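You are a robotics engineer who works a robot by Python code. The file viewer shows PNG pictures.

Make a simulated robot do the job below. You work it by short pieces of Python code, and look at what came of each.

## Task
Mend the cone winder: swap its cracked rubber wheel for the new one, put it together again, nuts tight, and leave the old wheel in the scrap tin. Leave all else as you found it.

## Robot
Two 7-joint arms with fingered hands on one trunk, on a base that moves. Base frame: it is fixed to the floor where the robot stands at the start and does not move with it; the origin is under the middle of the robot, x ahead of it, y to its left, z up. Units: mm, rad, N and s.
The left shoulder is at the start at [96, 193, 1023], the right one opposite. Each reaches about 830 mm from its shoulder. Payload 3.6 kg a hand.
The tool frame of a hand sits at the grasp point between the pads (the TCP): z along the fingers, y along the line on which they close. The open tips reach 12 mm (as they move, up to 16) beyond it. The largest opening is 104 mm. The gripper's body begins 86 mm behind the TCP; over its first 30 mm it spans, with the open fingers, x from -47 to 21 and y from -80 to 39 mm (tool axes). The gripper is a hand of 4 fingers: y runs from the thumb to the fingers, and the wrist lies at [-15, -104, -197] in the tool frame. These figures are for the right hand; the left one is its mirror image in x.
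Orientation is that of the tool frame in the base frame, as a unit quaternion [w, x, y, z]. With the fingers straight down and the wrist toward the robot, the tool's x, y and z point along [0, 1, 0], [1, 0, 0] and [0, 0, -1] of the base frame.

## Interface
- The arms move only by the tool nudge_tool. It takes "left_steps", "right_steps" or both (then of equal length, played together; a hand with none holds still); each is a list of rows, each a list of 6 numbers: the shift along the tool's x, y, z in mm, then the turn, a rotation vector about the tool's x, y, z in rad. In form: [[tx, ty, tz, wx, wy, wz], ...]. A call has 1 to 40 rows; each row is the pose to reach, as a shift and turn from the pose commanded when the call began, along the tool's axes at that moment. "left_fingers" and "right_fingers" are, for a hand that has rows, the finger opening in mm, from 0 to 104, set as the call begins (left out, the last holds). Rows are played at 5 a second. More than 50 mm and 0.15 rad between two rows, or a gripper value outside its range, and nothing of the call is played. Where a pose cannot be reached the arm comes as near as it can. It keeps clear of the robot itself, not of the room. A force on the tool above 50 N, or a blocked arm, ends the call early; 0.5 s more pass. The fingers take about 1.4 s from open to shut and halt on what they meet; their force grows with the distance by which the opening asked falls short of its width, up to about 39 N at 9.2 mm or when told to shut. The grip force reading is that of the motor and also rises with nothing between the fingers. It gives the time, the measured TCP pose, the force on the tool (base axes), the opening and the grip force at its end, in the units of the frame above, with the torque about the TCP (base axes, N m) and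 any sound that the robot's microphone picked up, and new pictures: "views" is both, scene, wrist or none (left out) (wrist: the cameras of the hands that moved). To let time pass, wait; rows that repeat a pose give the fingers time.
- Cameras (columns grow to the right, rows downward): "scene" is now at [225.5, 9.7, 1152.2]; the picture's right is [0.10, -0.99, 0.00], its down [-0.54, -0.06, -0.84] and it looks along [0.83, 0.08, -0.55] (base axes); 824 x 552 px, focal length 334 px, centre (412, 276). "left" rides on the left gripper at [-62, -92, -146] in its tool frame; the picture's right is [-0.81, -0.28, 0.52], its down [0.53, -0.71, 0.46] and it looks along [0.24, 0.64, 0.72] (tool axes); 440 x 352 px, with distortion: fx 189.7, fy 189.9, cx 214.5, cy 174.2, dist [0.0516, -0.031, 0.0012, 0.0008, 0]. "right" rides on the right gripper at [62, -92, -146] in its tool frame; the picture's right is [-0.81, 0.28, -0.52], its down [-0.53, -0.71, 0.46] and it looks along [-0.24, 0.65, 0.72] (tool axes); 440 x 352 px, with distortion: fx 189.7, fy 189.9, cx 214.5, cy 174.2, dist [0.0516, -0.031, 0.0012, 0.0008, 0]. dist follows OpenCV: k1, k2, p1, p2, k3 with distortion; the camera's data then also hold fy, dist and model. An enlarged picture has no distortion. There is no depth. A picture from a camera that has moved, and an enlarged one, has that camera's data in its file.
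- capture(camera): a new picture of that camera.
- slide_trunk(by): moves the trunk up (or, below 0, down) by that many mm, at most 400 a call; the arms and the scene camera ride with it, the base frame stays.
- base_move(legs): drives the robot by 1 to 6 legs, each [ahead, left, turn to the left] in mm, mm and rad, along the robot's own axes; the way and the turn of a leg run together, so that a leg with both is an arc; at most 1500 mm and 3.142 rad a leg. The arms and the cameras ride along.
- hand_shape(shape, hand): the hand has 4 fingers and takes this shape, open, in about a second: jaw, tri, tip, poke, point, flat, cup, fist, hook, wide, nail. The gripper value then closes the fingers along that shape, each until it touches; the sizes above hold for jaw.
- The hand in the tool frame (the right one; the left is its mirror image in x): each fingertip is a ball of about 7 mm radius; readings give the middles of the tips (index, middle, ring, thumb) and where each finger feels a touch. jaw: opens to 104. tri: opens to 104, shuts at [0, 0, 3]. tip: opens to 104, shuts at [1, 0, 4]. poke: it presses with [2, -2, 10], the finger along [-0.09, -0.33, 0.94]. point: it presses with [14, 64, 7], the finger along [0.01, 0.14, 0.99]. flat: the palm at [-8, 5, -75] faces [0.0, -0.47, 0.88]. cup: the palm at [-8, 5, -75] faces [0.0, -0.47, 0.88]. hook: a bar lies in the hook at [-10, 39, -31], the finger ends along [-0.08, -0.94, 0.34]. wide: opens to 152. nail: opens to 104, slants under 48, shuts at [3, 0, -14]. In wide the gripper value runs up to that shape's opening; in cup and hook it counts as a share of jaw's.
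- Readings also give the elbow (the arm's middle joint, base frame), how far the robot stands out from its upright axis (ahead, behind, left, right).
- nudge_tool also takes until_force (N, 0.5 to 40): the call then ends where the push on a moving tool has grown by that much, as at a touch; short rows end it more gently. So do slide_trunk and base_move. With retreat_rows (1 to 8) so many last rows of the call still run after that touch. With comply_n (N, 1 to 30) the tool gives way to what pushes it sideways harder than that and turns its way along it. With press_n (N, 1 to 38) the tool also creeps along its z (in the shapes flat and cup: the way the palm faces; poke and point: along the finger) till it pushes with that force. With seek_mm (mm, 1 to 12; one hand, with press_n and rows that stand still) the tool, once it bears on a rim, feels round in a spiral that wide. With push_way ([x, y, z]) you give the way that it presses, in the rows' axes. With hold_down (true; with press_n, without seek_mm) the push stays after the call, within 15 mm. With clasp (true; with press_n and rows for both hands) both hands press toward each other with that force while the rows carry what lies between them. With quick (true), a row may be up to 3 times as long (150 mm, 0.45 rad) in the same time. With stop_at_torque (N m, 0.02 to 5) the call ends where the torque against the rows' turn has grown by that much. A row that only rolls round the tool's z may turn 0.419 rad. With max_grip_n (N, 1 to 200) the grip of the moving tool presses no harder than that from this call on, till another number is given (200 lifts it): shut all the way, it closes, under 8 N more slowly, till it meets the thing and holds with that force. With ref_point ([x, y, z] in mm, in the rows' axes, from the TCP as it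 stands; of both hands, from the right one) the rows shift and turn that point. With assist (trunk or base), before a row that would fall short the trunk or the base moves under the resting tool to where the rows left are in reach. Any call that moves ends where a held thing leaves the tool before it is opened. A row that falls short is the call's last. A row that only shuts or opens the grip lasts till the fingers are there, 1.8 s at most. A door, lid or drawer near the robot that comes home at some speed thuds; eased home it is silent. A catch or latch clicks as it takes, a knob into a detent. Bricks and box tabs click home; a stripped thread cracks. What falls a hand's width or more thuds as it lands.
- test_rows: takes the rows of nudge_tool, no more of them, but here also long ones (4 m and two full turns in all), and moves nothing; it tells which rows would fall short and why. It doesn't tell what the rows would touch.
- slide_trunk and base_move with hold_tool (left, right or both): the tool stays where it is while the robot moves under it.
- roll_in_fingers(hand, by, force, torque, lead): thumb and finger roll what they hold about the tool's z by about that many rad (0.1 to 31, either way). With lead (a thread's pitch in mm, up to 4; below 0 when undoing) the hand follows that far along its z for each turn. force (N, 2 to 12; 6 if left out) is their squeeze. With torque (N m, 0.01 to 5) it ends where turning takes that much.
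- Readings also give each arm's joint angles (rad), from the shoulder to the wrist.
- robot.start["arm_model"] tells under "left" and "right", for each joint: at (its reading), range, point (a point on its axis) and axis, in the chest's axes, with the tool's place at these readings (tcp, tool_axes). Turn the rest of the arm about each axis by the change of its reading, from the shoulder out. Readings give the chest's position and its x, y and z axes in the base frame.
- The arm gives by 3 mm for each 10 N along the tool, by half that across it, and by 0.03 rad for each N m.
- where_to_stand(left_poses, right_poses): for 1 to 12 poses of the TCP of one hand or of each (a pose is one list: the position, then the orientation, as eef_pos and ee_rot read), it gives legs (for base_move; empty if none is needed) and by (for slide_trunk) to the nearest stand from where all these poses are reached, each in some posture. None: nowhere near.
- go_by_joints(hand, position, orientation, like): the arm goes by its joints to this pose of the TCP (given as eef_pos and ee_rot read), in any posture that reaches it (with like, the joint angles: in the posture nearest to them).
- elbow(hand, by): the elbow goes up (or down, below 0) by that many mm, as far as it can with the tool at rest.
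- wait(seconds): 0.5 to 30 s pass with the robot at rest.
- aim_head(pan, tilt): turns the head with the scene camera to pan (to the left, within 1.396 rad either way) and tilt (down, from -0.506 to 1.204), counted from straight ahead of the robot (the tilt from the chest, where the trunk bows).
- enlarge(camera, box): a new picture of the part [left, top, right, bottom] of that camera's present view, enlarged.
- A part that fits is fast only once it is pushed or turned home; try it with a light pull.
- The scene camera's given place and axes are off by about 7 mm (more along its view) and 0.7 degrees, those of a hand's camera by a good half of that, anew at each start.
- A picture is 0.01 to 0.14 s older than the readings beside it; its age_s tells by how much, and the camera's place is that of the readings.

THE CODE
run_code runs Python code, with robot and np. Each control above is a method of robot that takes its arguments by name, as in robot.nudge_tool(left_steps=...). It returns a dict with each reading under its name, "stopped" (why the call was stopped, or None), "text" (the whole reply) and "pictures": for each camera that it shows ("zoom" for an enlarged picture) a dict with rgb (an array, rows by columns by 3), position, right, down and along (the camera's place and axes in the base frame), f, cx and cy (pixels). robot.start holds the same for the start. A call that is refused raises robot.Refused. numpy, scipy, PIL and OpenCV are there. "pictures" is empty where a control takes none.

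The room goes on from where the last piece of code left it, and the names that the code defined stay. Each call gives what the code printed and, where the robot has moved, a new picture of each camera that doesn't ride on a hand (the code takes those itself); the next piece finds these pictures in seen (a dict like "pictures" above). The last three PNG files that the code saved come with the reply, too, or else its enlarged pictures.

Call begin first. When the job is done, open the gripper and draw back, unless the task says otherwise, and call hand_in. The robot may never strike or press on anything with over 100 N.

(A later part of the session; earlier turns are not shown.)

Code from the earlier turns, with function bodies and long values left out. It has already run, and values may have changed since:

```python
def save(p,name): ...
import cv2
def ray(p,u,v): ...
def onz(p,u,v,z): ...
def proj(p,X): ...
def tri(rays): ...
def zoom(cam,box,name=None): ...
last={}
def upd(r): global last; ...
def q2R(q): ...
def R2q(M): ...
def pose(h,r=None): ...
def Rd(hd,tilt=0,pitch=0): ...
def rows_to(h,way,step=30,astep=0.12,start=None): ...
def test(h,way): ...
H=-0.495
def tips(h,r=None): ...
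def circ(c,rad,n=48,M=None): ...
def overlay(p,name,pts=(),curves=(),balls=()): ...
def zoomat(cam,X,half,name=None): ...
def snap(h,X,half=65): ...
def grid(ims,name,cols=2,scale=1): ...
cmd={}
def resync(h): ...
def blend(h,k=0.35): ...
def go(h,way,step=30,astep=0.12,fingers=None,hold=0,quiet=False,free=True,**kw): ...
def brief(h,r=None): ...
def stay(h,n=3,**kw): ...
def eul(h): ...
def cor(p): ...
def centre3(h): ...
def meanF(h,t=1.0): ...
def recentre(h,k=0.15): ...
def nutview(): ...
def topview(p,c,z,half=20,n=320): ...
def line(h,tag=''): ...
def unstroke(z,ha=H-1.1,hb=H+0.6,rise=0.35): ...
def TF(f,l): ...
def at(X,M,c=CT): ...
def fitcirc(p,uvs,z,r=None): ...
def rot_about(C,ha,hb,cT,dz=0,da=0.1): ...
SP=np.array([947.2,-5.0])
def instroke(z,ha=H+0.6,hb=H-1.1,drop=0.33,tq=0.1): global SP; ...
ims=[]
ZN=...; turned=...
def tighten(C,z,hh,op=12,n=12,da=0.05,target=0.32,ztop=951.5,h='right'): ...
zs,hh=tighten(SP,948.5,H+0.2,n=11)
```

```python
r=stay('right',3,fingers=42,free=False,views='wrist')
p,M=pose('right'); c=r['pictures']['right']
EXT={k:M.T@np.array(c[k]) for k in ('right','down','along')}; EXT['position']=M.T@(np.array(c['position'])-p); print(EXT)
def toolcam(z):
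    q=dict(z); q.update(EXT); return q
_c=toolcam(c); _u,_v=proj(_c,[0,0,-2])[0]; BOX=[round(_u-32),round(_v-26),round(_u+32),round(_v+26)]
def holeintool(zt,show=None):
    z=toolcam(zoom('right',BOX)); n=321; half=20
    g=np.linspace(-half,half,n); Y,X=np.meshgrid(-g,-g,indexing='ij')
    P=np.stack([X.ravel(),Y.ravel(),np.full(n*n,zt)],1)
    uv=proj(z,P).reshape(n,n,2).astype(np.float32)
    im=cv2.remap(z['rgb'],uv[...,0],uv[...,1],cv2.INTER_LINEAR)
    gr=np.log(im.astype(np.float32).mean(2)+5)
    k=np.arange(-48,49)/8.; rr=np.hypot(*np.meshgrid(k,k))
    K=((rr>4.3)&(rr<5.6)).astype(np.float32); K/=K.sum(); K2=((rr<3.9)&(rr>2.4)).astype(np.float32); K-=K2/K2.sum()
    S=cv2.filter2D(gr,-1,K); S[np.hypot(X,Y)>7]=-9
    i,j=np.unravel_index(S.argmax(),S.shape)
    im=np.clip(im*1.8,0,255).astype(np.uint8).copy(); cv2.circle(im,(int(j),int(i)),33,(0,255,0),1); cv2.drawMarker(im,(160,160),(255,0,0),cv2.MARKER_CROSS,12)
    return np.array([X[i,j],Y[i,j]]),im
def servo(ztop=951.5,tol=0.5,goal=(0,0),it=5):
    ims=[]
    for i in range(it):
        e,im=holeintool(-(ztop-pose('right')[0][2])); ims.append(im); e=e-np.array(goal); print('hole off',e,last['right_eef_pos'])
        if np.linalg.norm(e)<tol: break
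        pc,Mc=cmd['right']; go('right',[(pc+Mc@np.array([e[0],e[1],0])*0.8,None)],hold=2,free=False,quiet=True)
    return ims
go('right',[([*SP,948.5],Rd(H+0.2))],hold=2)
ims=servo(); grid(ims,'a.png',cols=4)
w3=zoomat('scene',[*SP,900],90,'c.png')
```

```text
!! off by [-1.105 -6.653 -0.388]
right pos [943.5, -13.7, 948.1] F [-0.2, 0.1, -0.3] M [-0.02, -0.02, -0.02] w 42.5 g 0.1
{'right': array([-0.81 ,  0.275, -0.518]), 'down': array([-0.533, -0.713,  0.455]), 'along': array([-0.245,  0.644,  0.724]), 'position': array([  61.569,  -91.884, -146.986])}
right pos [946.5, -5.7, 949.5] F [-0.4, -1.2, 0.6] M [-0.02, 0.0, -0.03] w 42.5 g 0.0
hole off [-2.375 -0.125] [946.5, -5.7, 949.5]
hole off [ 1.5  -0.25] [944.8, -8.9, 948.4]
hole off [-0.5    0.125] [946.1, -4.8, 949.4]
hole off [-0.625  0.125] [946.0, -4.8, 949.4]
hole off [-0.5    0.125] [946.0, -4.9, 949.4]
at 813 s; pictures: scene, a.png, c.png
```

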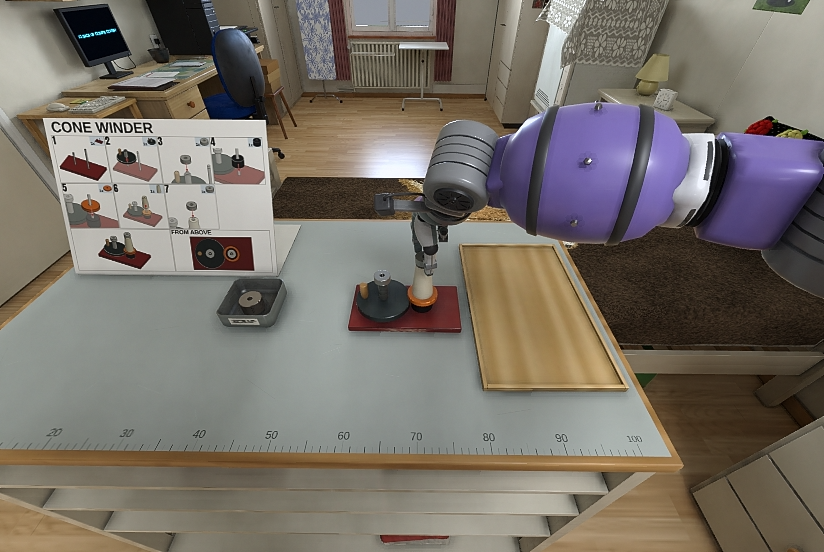

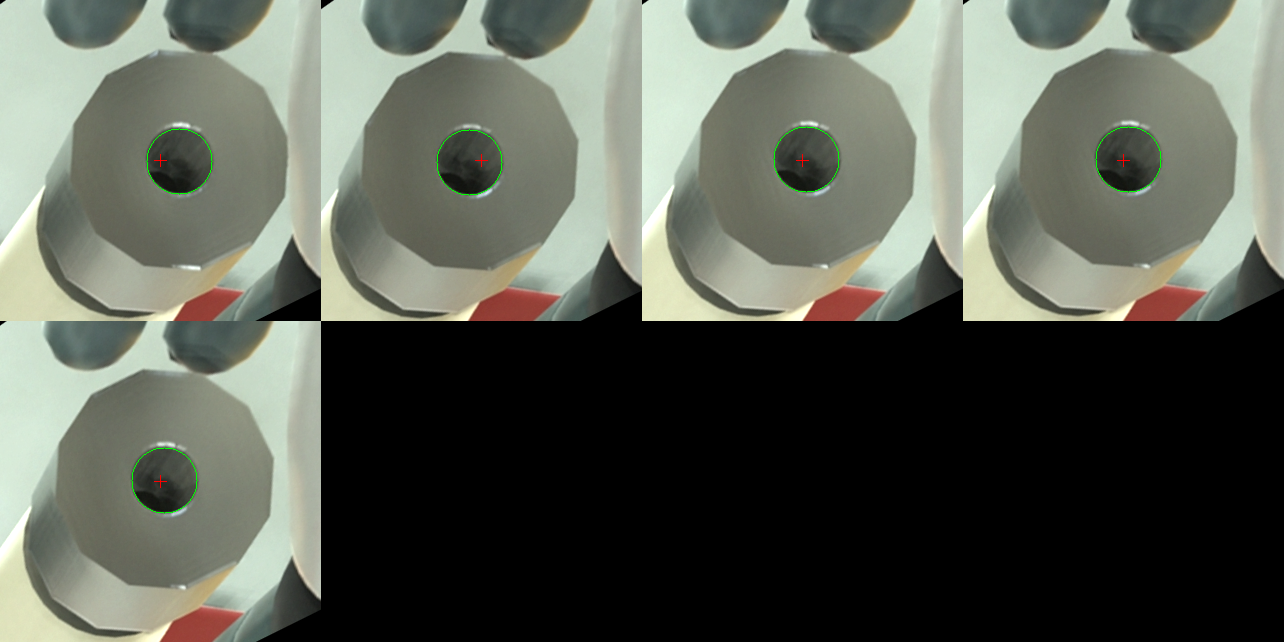

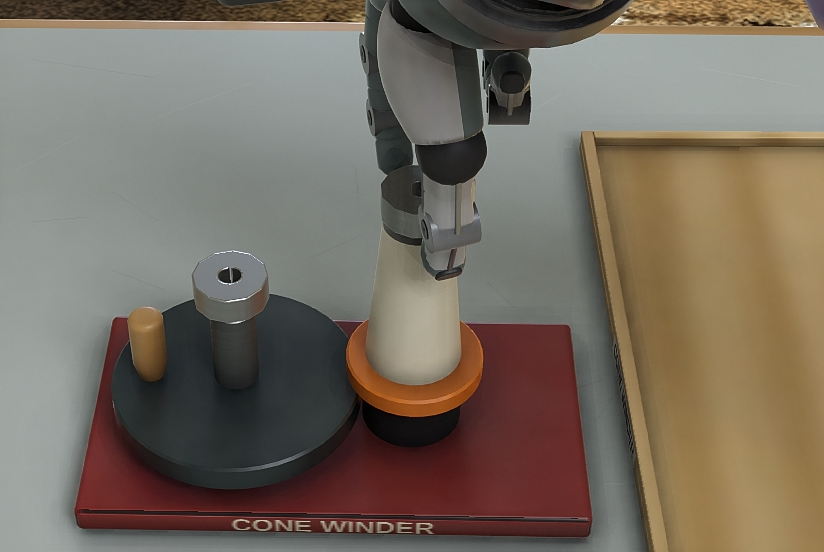

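```python
def off(ztop=951.5):
    return holeintool(-(ztop-pose('right')[0][2]))
ims=[]
for op in (21,16,12):
    stay('right',5,fingers=op,free=False,quiet=True); line('right',str(op))
    e,im=off(); ims.append(im); print('   off',e)
    if abs(e[0])>2.2: break
def turnsteps(hh,n,da=0.05,target=0.33,ztop=951.5,sgn=-1):
    peak=0; ims=[]
    for k in range(n):
        hh+=sgn*da
        go('right',[(recentre('right',0.12),Rd(hh))],astep=0.025,hold=3,free=False,quiet=True); line('right','%.2f'%hh)
        e,im=off(ztop); ims.append(im); print('   off',e)
        ft=last['right_fingertips']; m=-sgn*last['right_moment'][2]; peak=max(peak,m)
        if last['stopped'] or np.linalg.norm(last['right_wrist_force'])>7 or abs(e[0])>2.8 or abs(ft[3][0])>5.5 or m>target or (peak>0.15 and m<peak-0.1): break
    return hh,ims
if abs(e[0])<=2.2:
    hh,i2=turnsteps(H+0.2,10); ims+=i2
grid(ims,'a.png',cols=4)
```

```text
21 [945.6, -8.4, 948.4] F [-1.1, 0.9, 0.4] M [0.0, -0.03, 0.02] w 21.5 g 4.7 [9.1, 18.8, 5.2] [-9.5, 18.3, 2.6] [-0.3, -19.4, 2.5] 
   off [ 0.875 -0.25 ]
16 [945.4, -8.2, 948.1] F [-1.3, 0.4, 0.7] M [0.02, 0.04, 0.06] w 21.6 g 15.3 [9.4, 19.5, 3.6] [-8.8, 15.9, 3.2] [0.4, -18.5, 3.2] 
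   off [ 0.75  -0.125]
12 [944.5, -12.2, 948.3] F [-4.5, -7.5, -0.2] M [0.0, -0.08, 0.03] w 16.0 g 18.8 [9.2, 18.8, 3.7] [-9.6, 11.4, 0.7] [-3.6, -14.0, 1.8] 
   off [ 4.75 -0.  ]
at 818 s; pictures: scene, a.png
```

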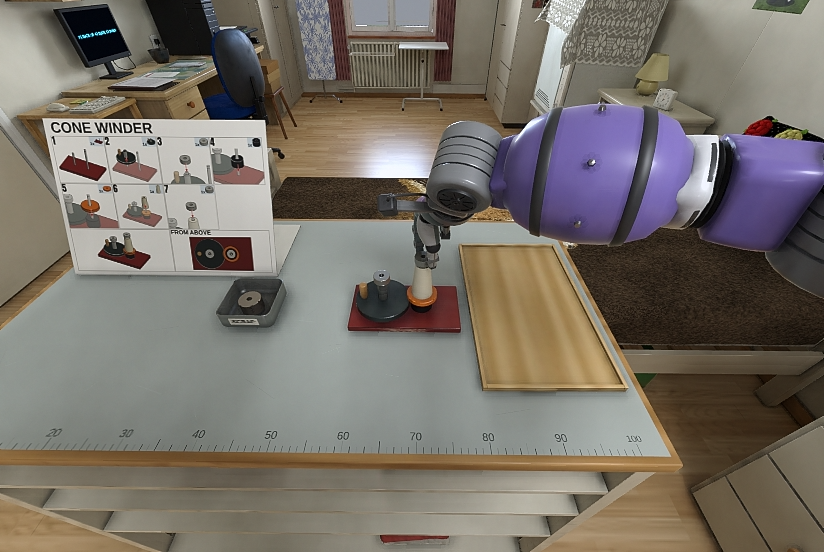

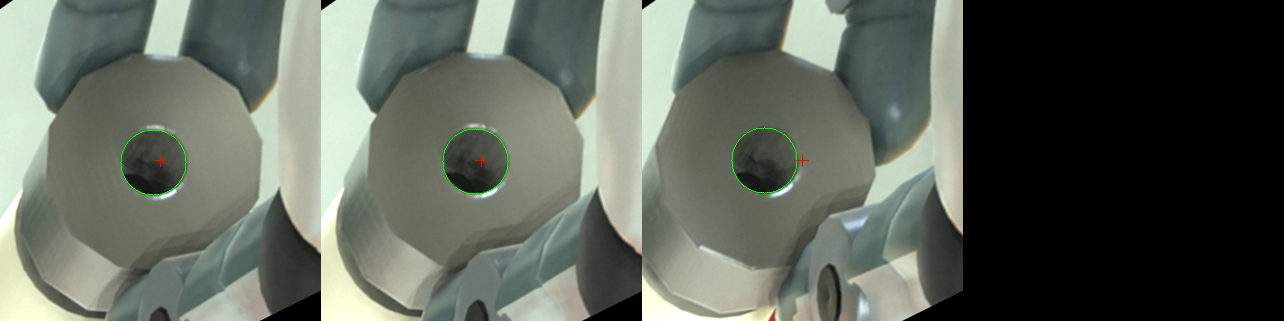

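```python
stay('right',3,fingers=42,free=False,quiet=True)
hh=H+0.4
go('right',[([*SP,948.5],Rd(hh))],hold=2)
stay('right',2,free=False,quiet=True)
ims=servo(goal=(-0.6,0),tol=0.7)[-1:]
stay('right',5,fingers=18,free=False,quiet=True); line('right','grip')
e,im=off(); ims.append(im); print('   off',e)
hh,i2=turnsteps(hh,10,da=0.08,target=0.13); ims+=i2
grid(ims,'a.png',cols=4)
```

```text
!! off by [-2.871 -7.342 -0.456]
right pos [946.7, -3.5, 950.1] F [1.0, 1.1, -0.9] M [0.03, 0.0, 0.04] w 42.1 g 0.1
hole off [-2.4    0.125] [946.6, -3.5, 950.1]
hole off [-0.275 -0.125] [947.7, -6.4, 950.2]
grip [945.3, -7.2, 947.8] F [-2.8, -1.0, -0.3] M [0.0, -0.03, -0.01] w 22.9 g 19.7 [8.8, 18.7, 2.6] [-10.0, 16.0, 2.9] [0.1, -16.7, 1.1] 
   off [ 0.625 -0.25 ]
-0.17 [945.8, -7.2, 948.3] F [-0.3, -1.5, 1.1] M [-0.03, 0.0, 0.02] w 21.4 g 9.4 [9.1, 19.1, 3.7] [-8.9, 15.8, 3.5] [-1.2, -18.4, 3.1] 
   off [ 0.625 -0.875]
-0.26 [945.4, -7.4, 948.2] F [-1.3, -0.9, 0.2] M [0.01, -0.03, 0.04] w 21.5 g 15.2 [9.2, 18.4, 4.4] [-8.9, 15.8, 3.5] [-0.1, -17.5, 2.9] 
   off [ 1.    -0.875]
-0.34 [945.4, -7.5, 948.3] F [-1.2, -0.5, -0.5] M [0.03, -0.01, 0.09] w 21.2 g 13.4 [9.0, 18.0, 4.0] [-8.9, 15.8, 3.5] [-0.1, -17.5, 2.9] 
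   off [ 1.125 -1.   ]
-0.42 [945.2, -7.7, 948.2] F [-3.4, -0.5, 0.3] M [-0.01, -0.03, 0.13] w 20.7 g 12.0 [10.5, 18.5, 4.0] [-8.9, 15.8, 3.5] [-1.2, -17.8, 2.9] 
   off [ 1.5  -1.25]
-0.50 [945.0, -7.7, 948.0] F [-3.4, 0.2, 1.7] M [0.01, -0.01, 0.17] w 20.7 g 12.3 [9.6, 18.0, 4.8] [-9.1, 16.2, 3.8] [0.3, -17.2, 2.6] 
   off [ 1.625 -1.375]
at 833 s; pictures: scene, a.png
```

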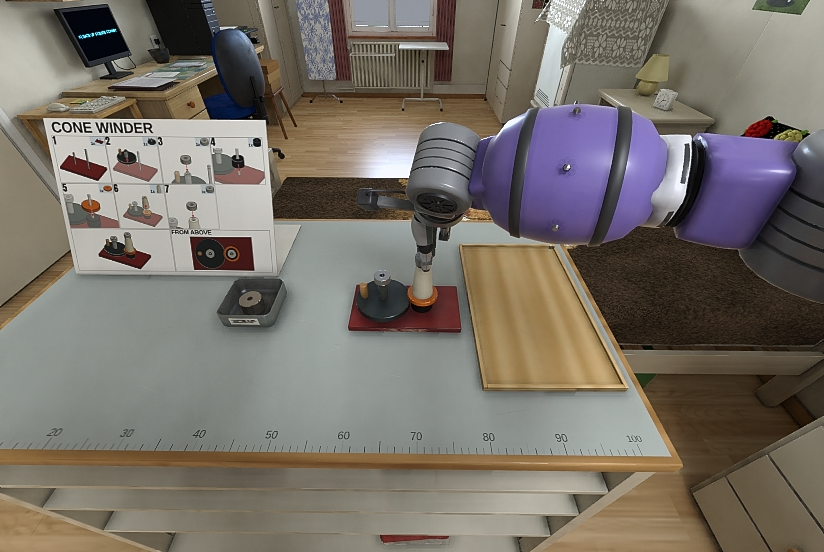

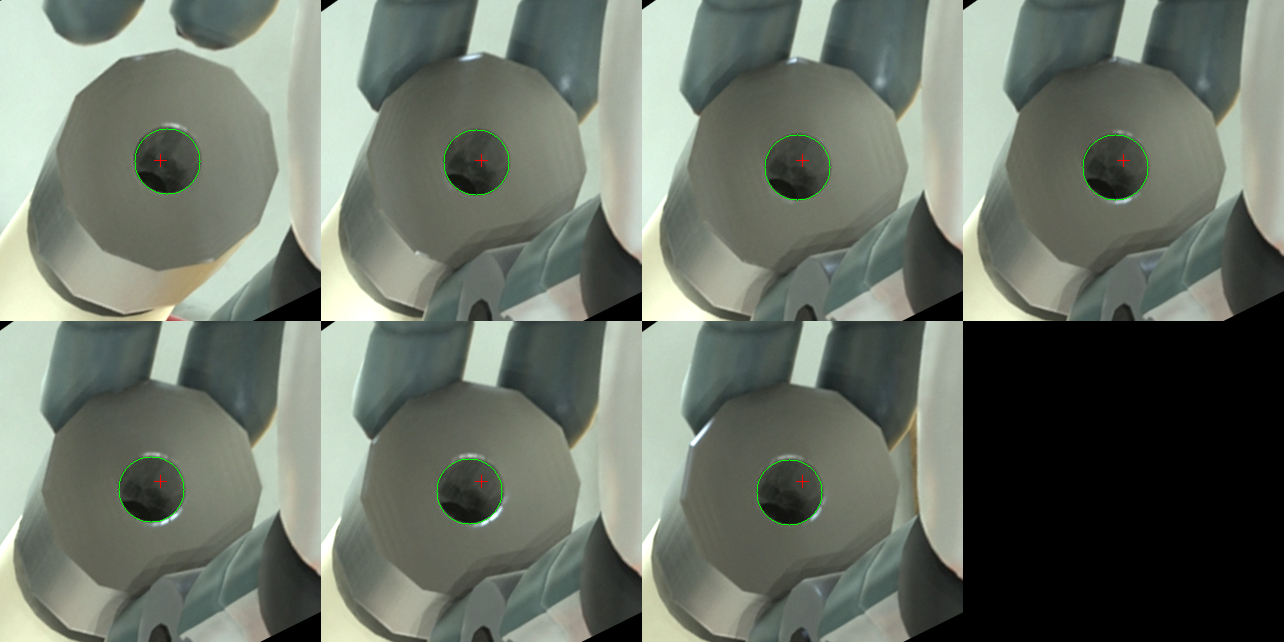

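```python
ims=[]
pc,Mc=cmd['right']; e,im=off()
go('right',[(pc+Mc@np.array([e[0],e[1],0])*1.0,None)],hold=2,free=False,quiet=True); line('right','centre')
e,im=off(); ims.append(im); print('   off',e)
stay('right',5,fingers=14,free=False,quiet=True); line('right','14')
e,im=off(); ims.append(im); print('   off',e)
def turnsteps(hh,n,da=0.05,target=0.33,ztop=951.5,sgn=-1):
    peak=0; ims=[]; e,im=off(ztop)
    for k in range(n):
        hh+=sgn*da; pc,Mc=cmd['right']
        go('right',[(pc+Mc@np.array([e[0],e[1],0])*0.35,Rd(hh))],astep=0.025,hold=3,free=False,quiet=True); line('right','%.2f'%hh)
        e,im=off(ztop); ims.append(im); print('   off',e)
        ft=last['right_fingertips']; m=-sgn*last['right_moment'][2]; peak=max(peak,m)
        if last['stopped'] or np.linalg.norm(last['right_wrist_force'])>7.5 or abs(e[0])>2.8 or abs(ft[3][0])>5.5 or m>target or (peak>0.15 and m<peak-0.1): break
    return hh,ims
if abs(e[0])<2.5:
    hh,i2=turnsteps(hh,8,target=0.33); ims+=i2
grid(ims,'a.png',cols=4)
```

```text
centre [945.1, -7.3, 948.0] F [-3.7, -3.0, 2.6] M [0.01, -0.01, 0.13] w 20.7 g 11.6 [9.6, 18.0, 4.8] [-9.1, 16.2, 3.8] [0.3, -17.2, 2.6] 
   off [ 1.25 -1.25]
14 [944.9, -7.7, 948.1] F [-4.5, -3.1, 1.9] M [-0.01, -0.01, 0.1] w 18.2 g 16.7 [9.6, 18.0, 4.8] [-8.6, 15.3, 4.3] [0.3, -17.2, 2.6] 
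   off [ 1.625 -1.125]
-0.55 [945.2, -8.9, 949.2] F [-4.0, -4.7, 2.5] M [0.02, -0.04, 0.14] w 18.1 g 17.6 [9.6, 18.0, 4.8] [-8.6, 15.3, 4.3] [-1.0, -18.7, 3.2] 
   off [ 0.75 -0.25]
-0.60 [945.1, -8.6, 949.2] F [-5.2, -4.5, 2.1] M [-0.01, -0.01, 0.18] w 18.2 g 17.2 [8.4, 18.2, 3.3] [-8.6, 15.3, 4.3] [-0.7, -18.3, 3.9] 
   off [ 0.625 -0.25 ]
-0.65 [944.9, -8.6, 949.4] F [-2.7, -3.9, -0.4] M [-0.03, 0.02, 0.25] w 18.2 g 17.7 [8.4, 18.2, 3.3] [-8.6, 15.3, 4.3] [-0.7, -18.3, 3.9] 
   off [ 0.75 -0.25]
-0.70 [945.2, -5.6, 949.0] F [-0.1, -2.3, 0.7] M [-0.08, -0.01, 0.06] w 18.5 g 18.6 [9.1, 17.9, 4.2] [-9.8, 15.9, 2.8] [5.3, -16.9, 2.6] 
   off [-0.375 -0.25 ]
at 840 s; pictures: scene, a.png
```

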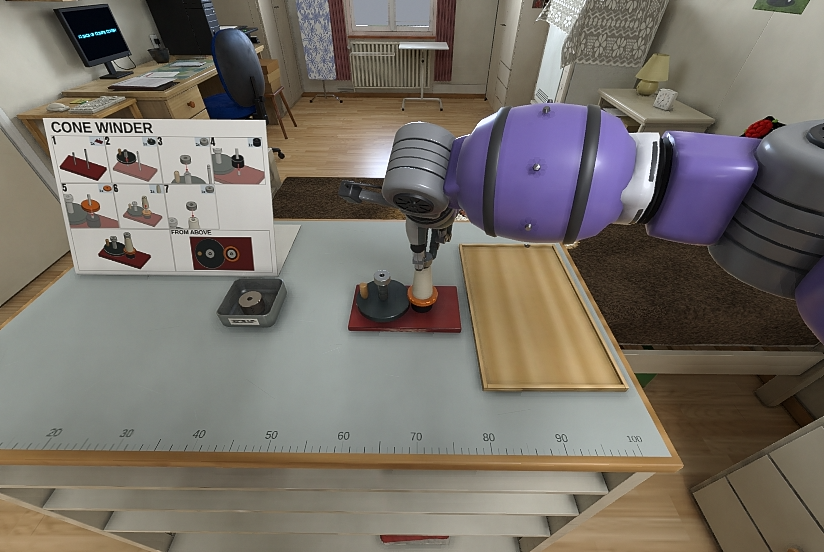

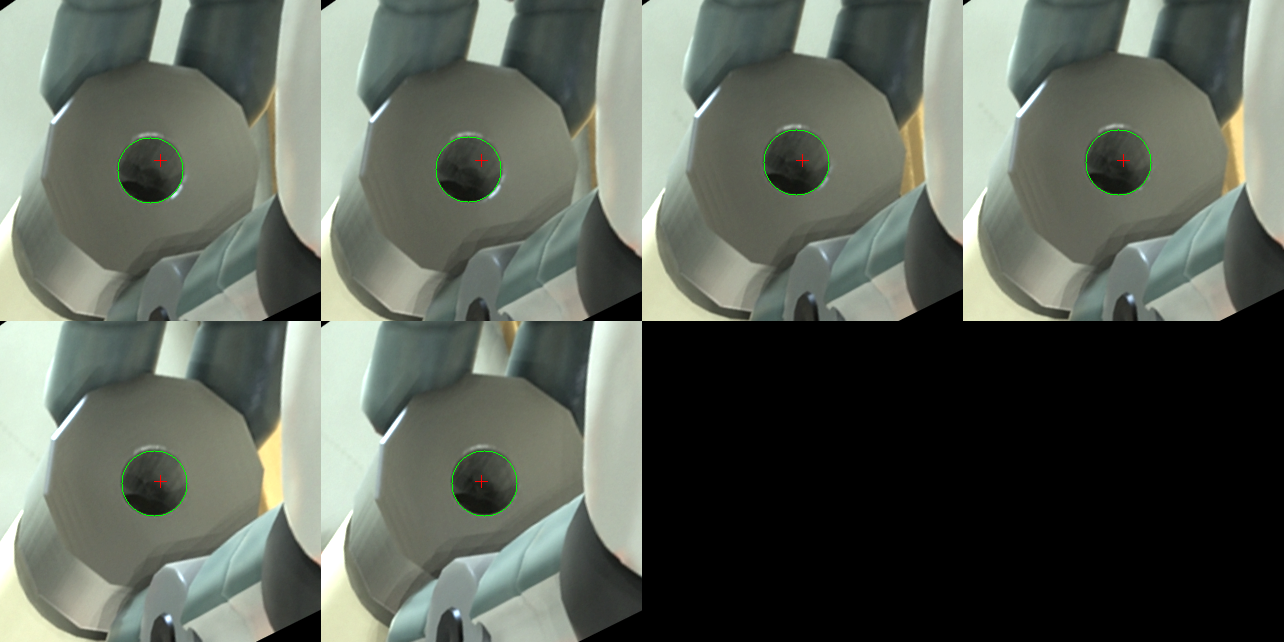

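```python
stay('right',3,fingers=42,free=False,quiet=True)
hh=-0.35
pc,Mc=cmd['right']
go('right',[([945.8,-6.3,948.5],Rd(hh))],hold=2)
stay('right',2,free=False,quiet=True)
ims=servo(goal=(0,0),tol=0.7)[-1:]
for op in (19,15,11):
    stay('right',5,fingers=op,free=False,quiet=True); line('right',str(op))
    e,im=off(); ims.append(im); print('   off',e)
    if abs(e[0])>2.2: break
if abs(e[0])<=2.2:
    hh,i2=turnsteps(hh,9,da=0.045,target=0.34); ims+=i2
grid(ims,'a.png',cols=4)
```

```text
right pos [946.9, -6.1, 948.5] F [-0.2, 0.2, 0.4] M [0.0, 0.02, 0.01] w 41.4 g 0.0
hole off [ 0.375 -1.   ] [946.8, -6.4, 948.3]
hole off [ 0.375 -0.25 ] [945.0, -8.2, 948.4]
19 [945.1, -7.9, 948.1] F [-1.1, 0.1, 0.0] M [0.03, 0.01, -0.02] w 21.3 g 11.2 [9.2, 19.7, 3.9] [-8.8, 15.8, 3.7] [0.0, -18.7, 2.2] 
   off [ 0.125 -0.25 ]
15 [945.3, -8.0, 948.4] F [-1.0, -0.1, 0.7] M [0.01, 0.03, 0.03] w 20.1 g 18.3 [8.7, 18.8, 3.0] [-8.8, 15.8, 3.7] [0.3, -17.6, 3.2] 
   off [ 0.125 -0.5  ]
11 [945.7, -10.1, 948.0] F [-2.9, -2.7, 1.2] M [-0.03, -0.05, -0.08] w 15.9 g 22.7 [9.3, 18.9, 3.7] [-8.8, 12.7, 3.8] [1.3, -17.2, 2.9] 
   off [ 2.625 -0.25 ]
at 849 s; pictures: scene, a.png
```

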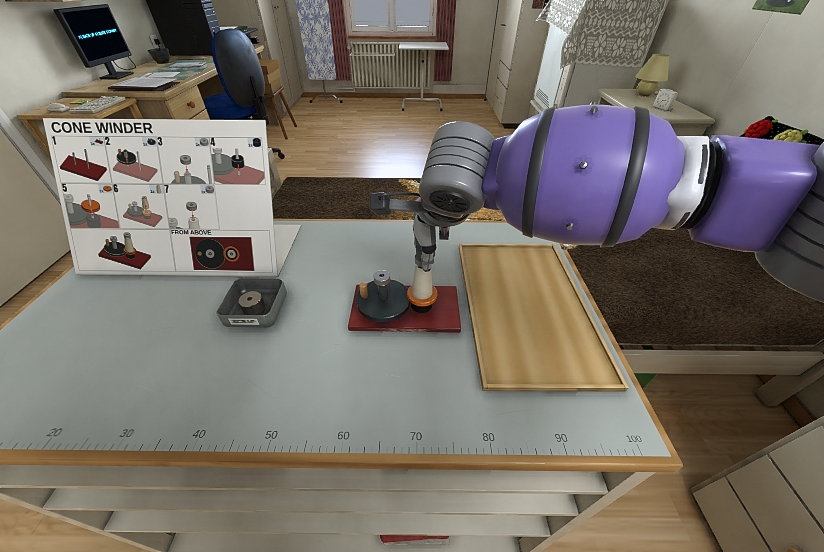

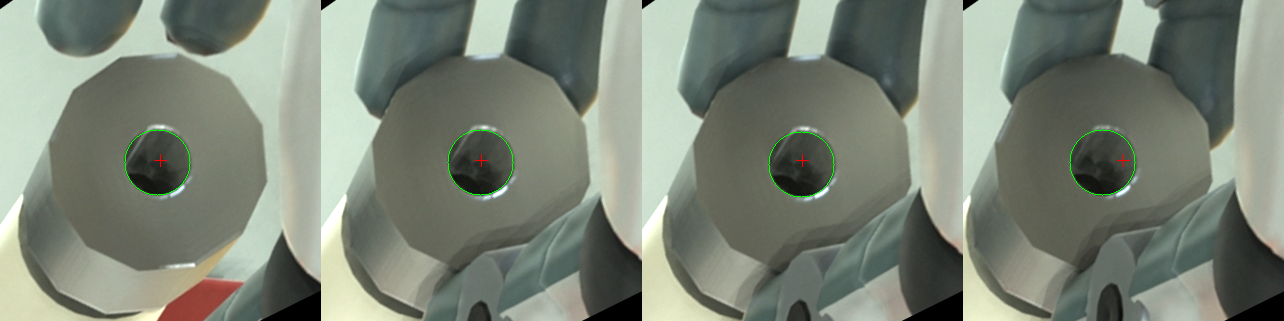

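```python
stay('right',3,fingers=42,free=False,quiet=True)
hh=-0.35
pc,Mc=cmd['right']
go('right',[(pc+Mc@np.array([1.6,0,0]),Rd(hh))],hold=2,free=False,quiet=True)
ims=servo(goal=(-1.7,-0.3),tol=0.6,it=6)[-1:]
for op in (19,15,12):
    stay('right',5,fingers=op,free=False,quiet=True); line('right',str(op))
    e,im=off(); ims.append(im); print('   off',e)
    if abs(e[0]+1.5)>2.2: break
G0=np.array([-1.5,-0.3])
def turnsteps(hh,n,da=0.05,target=0.33,ztop=951.5,sgn=-1):
    peak=0; ims=[]; e,im=off(ztop); e=e-G0
    for k in range(n):
        hh+=sgn*da; pc,Mc=cmd['right']
        go('right',[(pc+Mc@np.array([e[0],e[1],0])*0.3,Rd(hh))],astep=0.025,hold=3,free=False,quiet=True); line('right','%.2f'%hh)
        e,im=off(ztop); ims.append(im); print('   off',e); e=e-G0
        ft=last['right_fingertips']; m=-sgn*last['right_moment'][2]; peak=max(peak,m)
        if last['stopped'] or np.linalg.norm(last['right_wrist_force'])>7.5 or abs(e[0])>2.8 or abs(ft[3][0])>5.5 or m>target or (peak>0.15 and m<peak-0.1): break
    return hh,ims
if abs(e[0]+1.5)<=2.2:
    hh,i2=turnsteps(hh,9,da=0.045,target=0.34); ims+=i2
grid(ims,'a.png',cols=4)
```

```text
hole off [-0.175  1.05 ] [946.1, -5.7, 947.5]
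hole off [-0.05  -0.075] [946.9, -5.3, 948.3]
19 [946.8, -5.1, 948.2] F [1.2, 0.6, -0.1] M [0.0, -0.02, 0.04] w 24.2 g 13.8 [8.6, 17.5, 3.6] [-8.9, 18.3, 3.3] [-0.2, -18.0, 2.3] 
   off [-1.875 -0.25 ]
15 [946.7, -5.3, 948.5] F [0.4, 0.5, 1.1] M [0.01, -0.02, 0.03] w 19.5 g 19.7 [10.1, 17.2, 4.6] [-8.6, 16.8, 2.8] [-0.1, -16.9, 2.3] 
   off [-1.75  -0.125]
12 [946.6, -5.8, 948.5] F [-0.6, -1.0, 0.5] M [-0.02, 0.0, -0.01] w 18.5 g 22.9 [9.0, 17.5, 4.4] [-8.6, 16.8, 2.8] [0.9, -17.2, 2.4] 
   off [-1.125 -0.25 ]
-0.39 [946.7, -5.4, 949.1] F [-1.4, -1.8, 0.6] M [-0.02, -0.05, 0.1] w 19.1 g 29.2 [9.6, 17.2, 4.2] [-9.8, 17.4, 3.1] [-0.4, -16.8, 2.3] 
   off [-1.25  0.5 ]
-0.44 [946.2, -6.2, 949.1] F [-2.5, -0.9, -0.3] M [0.03, 0.03, 0.12] w 18.8 g 28.3 [9.8, 16.9, 4.2] [-9.8, 17.4, 3.1] [-1.4, -16.9, 1.1] 
   off [-1.875  0.25 ]
-0.48 [946.3, -6.1, 949.0] F [-2.2, 0.5, 2.7] M [0.01, -0.07, 0.23] w 18.4 g 27.6 [9.8, 16.9, 4.2] [-9.8, 17.4, 3.1] [-1.4, -16.9, 1.1] 
   off [-2.     0.125]
-0.53 [947.2, -7.4, 948.0] F [-3.6, -1.2, 0.0] M [0.0, 0.0, 0.15] w 19.1 g 29.6 [7.9, 18.1, 3.2] [-8.8, 15.1, 2.0] [0.0, -18.2, 2.3] 
   off [ 0.5   -1.125]
-0.57 [945.9, -8.7, 948.6] F [-6.1, -3.7, 0.9] M [0.01, 0.06, 0.14] w 18.7 g 29.8 [7.8, 18.2, 3.9] [-9.8, 14.2, 2.1] [0.0, -18.2, 2.3] 
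   off [ 1.125 -0.75 ]
-0.62 [946.1, -8.2, 948.5] F [-7.1, -4.4, 1.3] M [-0.03, 0.04, 0.17] w 18.9 g 30.0 [7.8, 18.2, 3.9] [-9.8, 14.2, 2.1] [-0.8, -18.3, 2.5] 
   off [ 0.625 -0.75 ]
at 865 s; pictures: scene, a.png
```

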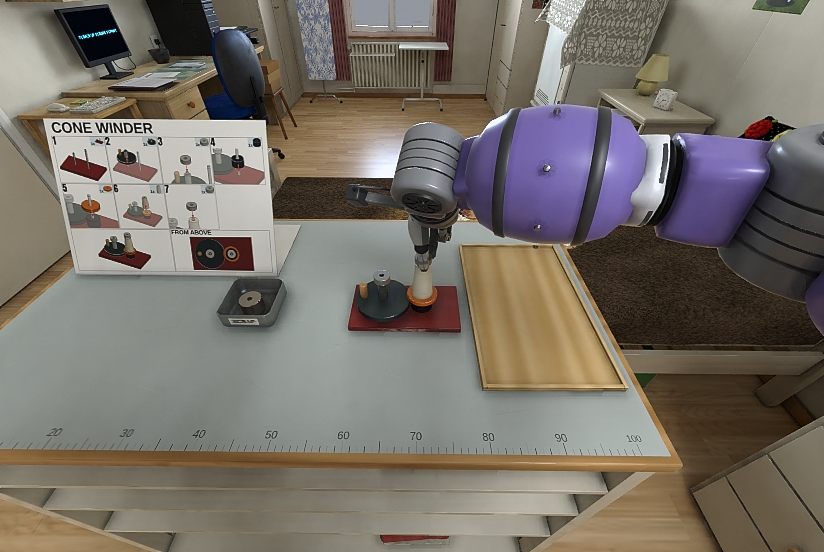

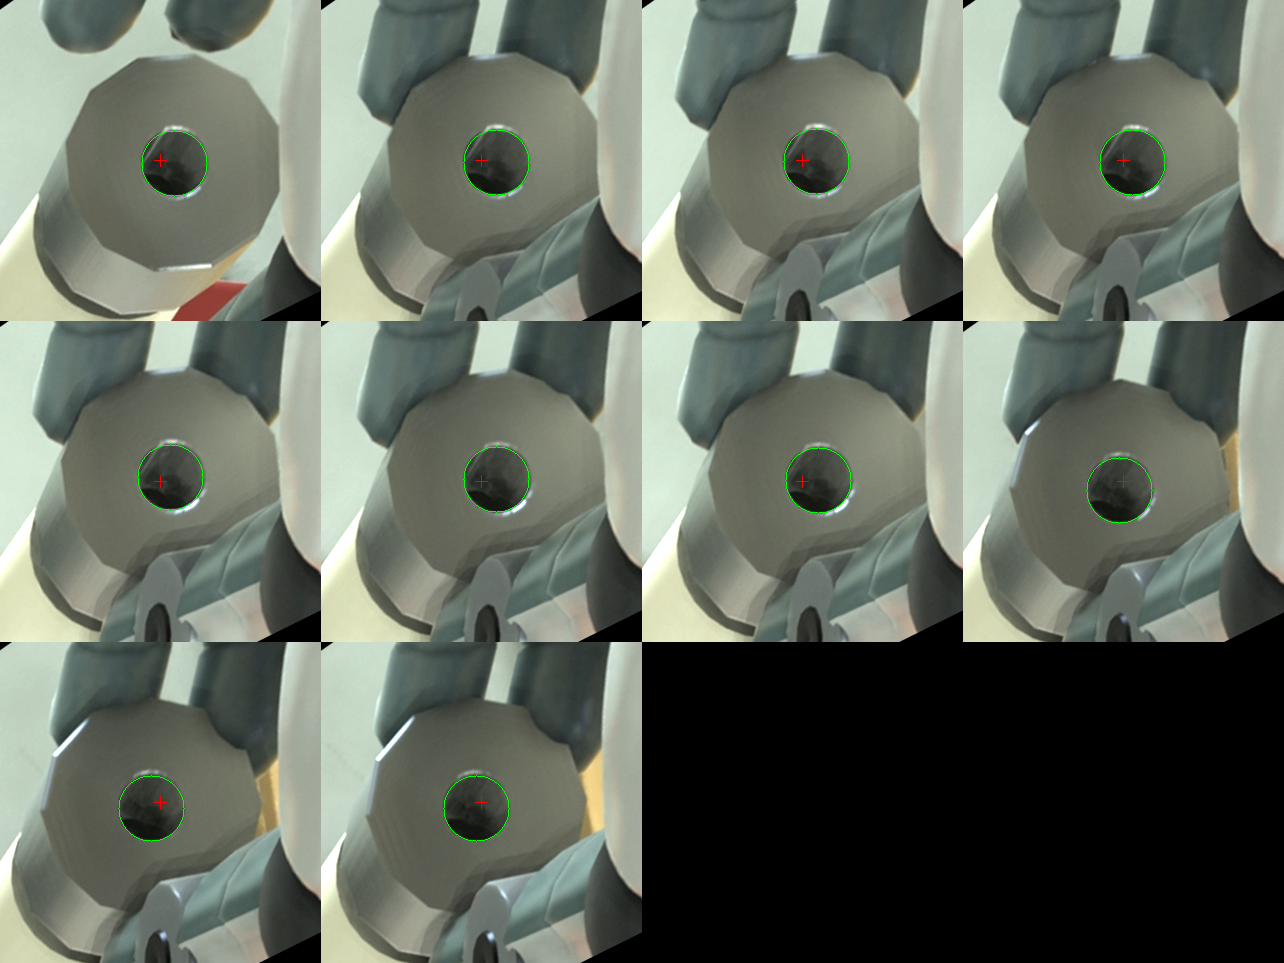

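```python
def nutangle(ztop=951.5):
    e,im=off(ztop); z=toolcam(zoom('right',BOX)); zt=-(ztop-pose('right')[0][2])
    n=321; g=np.linspace(-20,20,n); Y,X=np.meshgrid(-g,-g,indexing='ij')
    uv=proj(z,np.stack([X.ravel()+e[0],Y.ravel()+e[1],np.full(n*n,zt)],1)).reshape(n,n,2).astype(np.float32)
    gr=cv2.GaussianBlur(cv2.remap(z['rgb'],uv[...,0],uv[...,1],cv2.INTER_LINEAR).astype(np.float32).mean(2),(0,0),2.0)
    gx=cv2.Sobel(gr,cv2.CV_32F,1,0); gy=cv2.Sobel(gr,cv2.CV_32F,0,1)
    rr=np.hypot(X,Y); m=(rr>12.3)&(rr<14.6)&(Y>-8)&(X<11)&(X>-12.5)
    a=np.arctan2(gx,-gy); s=(np.hypot(gx,gy)**2*np.exp(12j*a))[m].sum()
    flat=np.degrees(np.angle(s))/12   # flats' normal, clockwise from tool +y
    return (flat+15)%30, (flat+15-np.degrees(eul('right')[0]))%30, im
stay('right',3,fingers=42,free=False,quiet=True)
hh=-0.28
go('right',[([946.8,-5.3,948.5],Rd(hh))],hold=2)
stay('right',2,free=False,quiet=True)
ims=servo(goal=(-2.0,0),tol=0.6,it=6)[-1:]
print('corner in hand, in world (cw)',nutangle()[:2])
ok=True
for op in (19,14,9):
    stay('right',5,fingers=op,free=False,quiet=True); line('right',str(op))
    e,im=off(); ims.append(im); print('   off',e)
    if abs(e[0]+1.7)>2.0: ok=False; break
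if ok:
    pc,Mc=cmd['right']
    go('right',[(pc,Rd(hh-0.3))],astep=0.03,hold=2,free=False,stop_at_torque=0.28); print(eul('right')[0]); line('right')
    e,im=off(); ims.append(im); print('   off',e)
grid(ims,'a.png',cols=4)
```

```text
right pos [946.3, -7.0, 948.7] F [0.3, -0.3, -0.5] M [-0.03, 0.02, 0.02] w 42.2 g 0.1
hole off [ 1.5   -0.375] [946.4, -7.2, 948.8]
hole off [ 0.  -0.5] [946.6, -5.1, 948.0]
corner in hand, in world (cw) (np.float32(15.059036), np.float64(1.0674608582902927))
19 [946.2, -5.2, 948.4] F [0.3, 0.3, 0.0] M [-0.03, -0.02, -0.02] w 24.6 g 18.5 [8.7, 18.4, 4.2] [-9.0, 16.8, 3.1] [0.3, -18.2, 1.6] 
   off [-1.75 -0.  ]
14 [946.8, -7.3, 949.3] F [1.0, -2.3, 0.5] M [-0.01, -0.01, -0.07] w 18.5 g 17.5 [8.6, 17.2, 3.5] [-8.4, 16.1, 3.7] [0.1, -17.9, 3.5] 
   off [-1.375 -0.125]
9 [947.2, -2.3, 946.9] F [3.0, 3.4, 0.0] M [0.01, -0.06, 0.15] w 18.1 g 38.9 [4.0, 17.7, 4.4] [-13.1, 16.2, 3.5] [-3.2, -16.2, 1.6] 
   off [-4.25  -0.875]
at 875 s; pictures: scene, a.png
```

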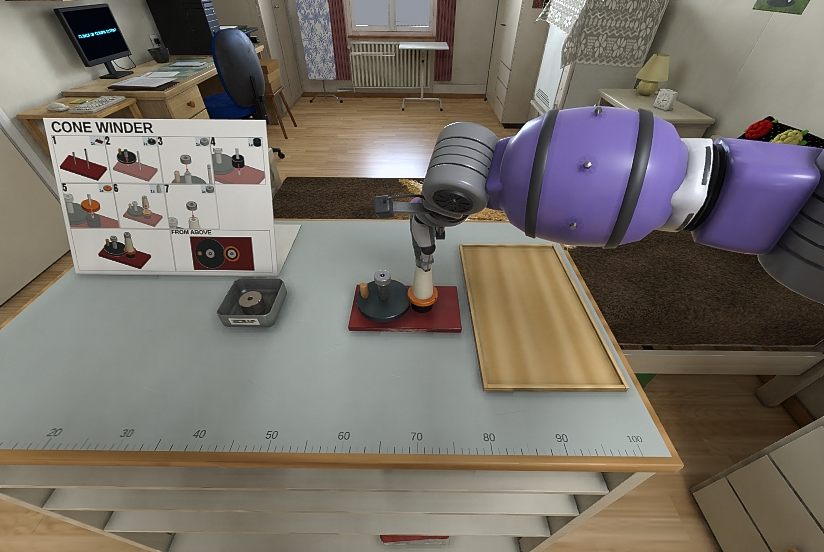

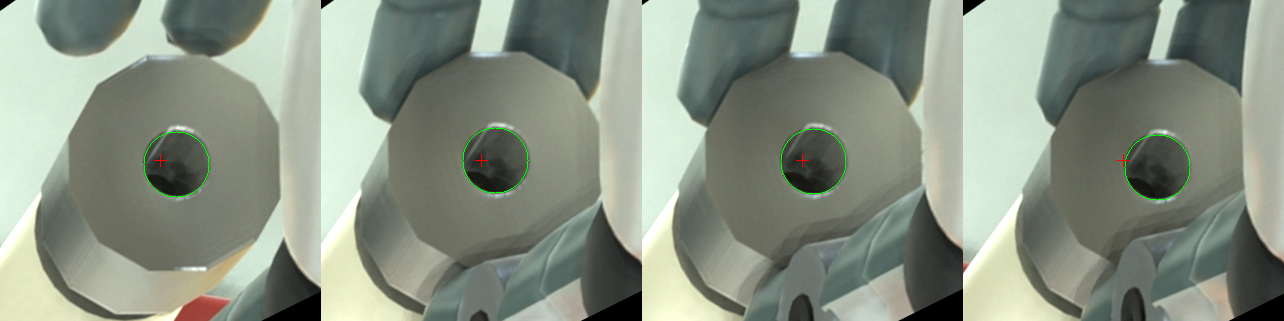

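```python
ims=[]; peak=0
for k in range(7):
    hh-=0.035; pc,Mc=cmd['right']; cT=np.array([-2.7,-0.7,0]); C=pc+Mc@cT; M=Rd(hh)
    go('right',[(C-M@cT,M)],astep=0.02,hold=3,free=False,quiet=True); line('right','%.2f'%hh)
    e,im=off(); ims.append(im); print('   off',e)
    m=last['right_moment'][2]; peak=max(peak,m)
    if last['stopped'] or np.linalg.norm(last['right_wrist_force'])>8 or m>0.35 or (peak>0.15 and m<peak-0.09): break
stay('right',3,fingers=42,free=False,quiet=True)
pc,Mc=cmd['right']
go('right',[([946.8,-5.3,948.5],Rd(-0.28))],hold=2)
print('corner in hand, in world (cw)',nutangle()[:2])
grid(ims,'a.png',cols=4)
w3=zoomat('scene',[*SP,900],90,'c.png')
```

```text
-0.32 [947.7, -6.0, 947.3] F [1.1, -2.4, 2.0] M [-0.01, -0.01, -0.16] w 17.4 g 38.2 [4.0, 17.7, 4.4] [-7.0, 15.9, 3.4] [-1.0, -18.5, 2.0] 
   off [-0.75 -1.5 ]
-0.35 [946.3, -8.5, 947.5] F [0.1, -6.0, 0.5] M [-0.01, -0.04, -0.03] w 16.2 g 30.3 [9.2, 16.7, 4.5] [-7.6, 14.3, 4.0] [-7.4, -16.3, 1.5] 
   off [ 0.5   -1.625]
!! off by [-2.515 -7.376 -1.571]
-0.39 [944.4, -12.2, 947.0] F [-7.1, -11.6, 1.5] M [0.12, -0.12, 0.02] w 15.7 g 34.2 [5.8, 20.1, 4.9] [-8.8, 4.3, -1.4] [-0.5, -14.7, 0.7] 
   off [6.875 0.75 ]
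!! off by [-2.615 -5.476 -0.671]
right pos [947.0, -5.2, 947.6] F [0.4, 0.2, 0.1] M [-0.02, 0.02, 0.0] w 43.7 g 0.1
corner in hand, in world (cw) (np.float32(15.770393), np.float64(1.7783696160422693))
at 883 s; pictures: scene, a.png, c.png
```

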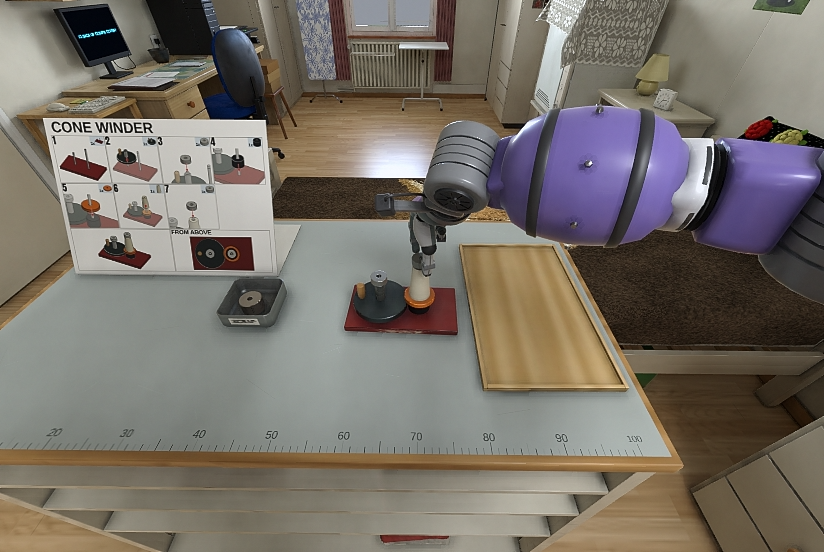

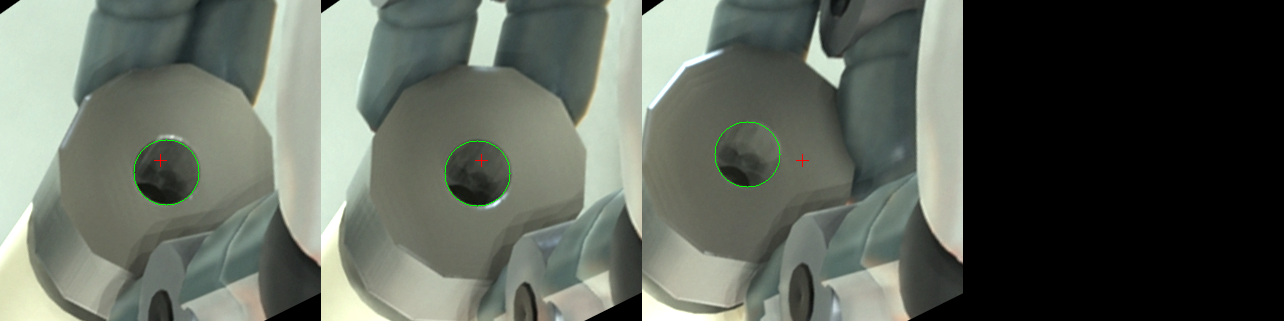

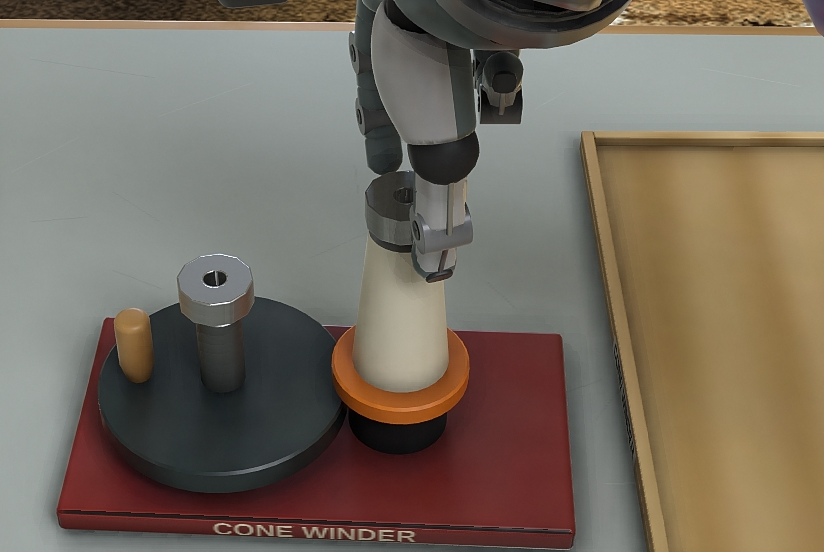

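```python
def off(ztop=951.5):
    return holeintool(-(ztop-pose('right')[0][2]))
def trial(hh,bias,op=12.5,n=9,da=0.04,target=0.35,ztop=951.5,zg=948.5,verbose=True):
    global G0
    stay('right',2,fingers=42,free=False,quiet=True)
    pc,Mc=cmd['right']
    go('right',[([pc[0],pc[1],zg],Rd(hh))],hold=2,quiet=True)
    G0=np.array([bias,-0.3])
    ims=servo(ztop=ztop,goal=G0,tol=0.6,it=6)[-1:]
    print('corner in hand, in world (cw)',nutangle(ztop)[:2])
    for o in (18,op):
        stay('right',5,fingers=o,free=False,quiet=True); line('right',str(o))
    peak=0
    for k in range(n):
        hh-=da; pc,Mc=cmd['right']; e,im=off(ztop); e=e-G0
        if abs(e[0])>2.6: print('off centre',e); break
        go('right',[(pc+Mc@np.array([e[0],e[1],0])*0.25,Rd(hh))],astep=0.02,hold=2,free=False,quiet=True); line('right','%.2f'%hh)
        ft=last['right_fingertips']; m=last['right_moment'][2]; peak=max(peak,m); ims.append(im)
        if last['stopped'] or np.linalg.norm(last['right_wrist_force'])>7.5 or abs(ft[3][0])>4.5 or m>target or (peak>0.15 and m<peak-0.1): break
    stay('right',3,fingers=42,free=False,quiet=True); stay('right',2,quiet=True)
    print('peak',peak,'corner in hand, in world (cw)',nutangle(ztop)[:2])
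    return peak,ims
go('right',[([947.5,1.0,948.5],Rd(-0.28))],hold=2,quiet=True)
peak,ims=trial(-0.30,-2.6)
grid(ims,'a.png',cols=4)
```

```text
hole off [ 0.975 -1.575] [947.0, 1.1, 948.4]
hole off [-0.4   -0.575] [946.3, 1.6, 948.7]
hole off [-0.275 -0.575] [946.3, 1.7, 948.6]
hole off [-0.525  0.675] [945.6, 3.7, 948.1]
hole off [ 1.1   -1.325] [946.0, 1.7, 946.3]
hole off [-0.4   0.55] [944.7, 2.2, 948.8]
corner in hand, in world (cw) (np.float32(15.324873), np.float64(2.4106720182374843))
18 [944.8, 2.1, 948.7] F [-1.1, 0.5, -0.9] M [0.01, 0.0, 0.02] w 23.2 g 15.8 [9.1, 16.7, 3.7] [-8.8, 17.4, 3.6] [-0.1, -17.5, 2.2] 
12.5 [944.8, 1.9, 949.0] F [-0.9, -1.2, 0.7] M [0.0, 0.01, -0.02] w 19.4 g 20.7 [9.1, 16.7, 3.7] [-8.1, 17.0, 4.5] [1.0, -17.6, 3.4] 
-0.34 [944.5, 2.2, 949.0] F [0.8, 0.3, 0.3] M [0.0, -0.04, 0.04] w 19.6 g 21.5 [9.9, 15.6, 4.1] [-8.9, 17.9, 3.4] [0.1, -17.2, 2.2] 
-0.38 [944.5, 2.2, 949.0] F [0.4, 0.3, -0.8] M [0.03, -0.02, 0.0] w 19.4 g 21.1 [9.7, 17.5, 4.4] [-8.9, 17.9, 3.4] [0.3, -17.1, 2.3] 
-0.42 [944.8, 2.3, 949.0] F [-0.7, -0.7, -0.2] M [0.0, -0.02, 0.03] w 19.4 g 21.9 [9.9, 15.8, 4.3] [-9.2, 16.9, 2.6] [1.5, -19.0, 1.9] 
-0.46 [945.2, 2.1, 949.0] F [0.9, 0.4, 0.5] M [-0.01, -0.03, 0.02] w 19.2 g 21.0 [8.9, 16.4, 4.1] [-9.4, 17.3, 4.6] [1.5, -19.0, 1.9] 
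-0.50 [946.3, 1.0, 948.8] F [1.6, 2.2, 0.5] M [-0.01, 0.02, -0.02] w 18.4 g 21.4 [10.2, 16.2, 4.0] [-6.4, 16.8, 4.1] [1.5, -19.0, 1.9] 
-0.54 [946.0, 2.4, 948.0] F [1.2, 0.9, 1.9] M [-0.02, 0.01, -0.01] w 19.6 g 21.1 [8.1, 15.9, 4.0] [-9.0, 16.9, 5.2] [0.7, -17.9, 3.7] 
-0.58 [946.0, 2.6, 948.0] F [2.1, 3.2, 0.6] M [0.01, 0.0, 0.05] w 18.6 g 23.8 [8.0, 17.3, 3.2] [-9.7, 16.3, 4.7] [0.7, -17.9, 3.7] 
-0.62 [945.9, 2.6, 947.9] F [0.8, 2.0, 0.5] M [-0.02, 0.02, 0.01] w 20.2 g 24.2 [9.0, 15.8, 4.4] [-8.4, 17.4, 3.3] [0.7, -18.6, 1.9] 
-0.66 [946.0, 2.3, 947.8] F [0.2, 1.5, 0.7] M [0.01, 0.0, 0.01] w 19.5 g 21.4 [9.0, 15.8, 4.4] [-7.9, 17.0, 4.5] [1.5, -17.8, 1.2] 
peak 0.05 corner in hand, in world (cw) (np.float32(12.988201), np.float64(20.780827435952894))
at 906 s; pictures: scene, a.png
```

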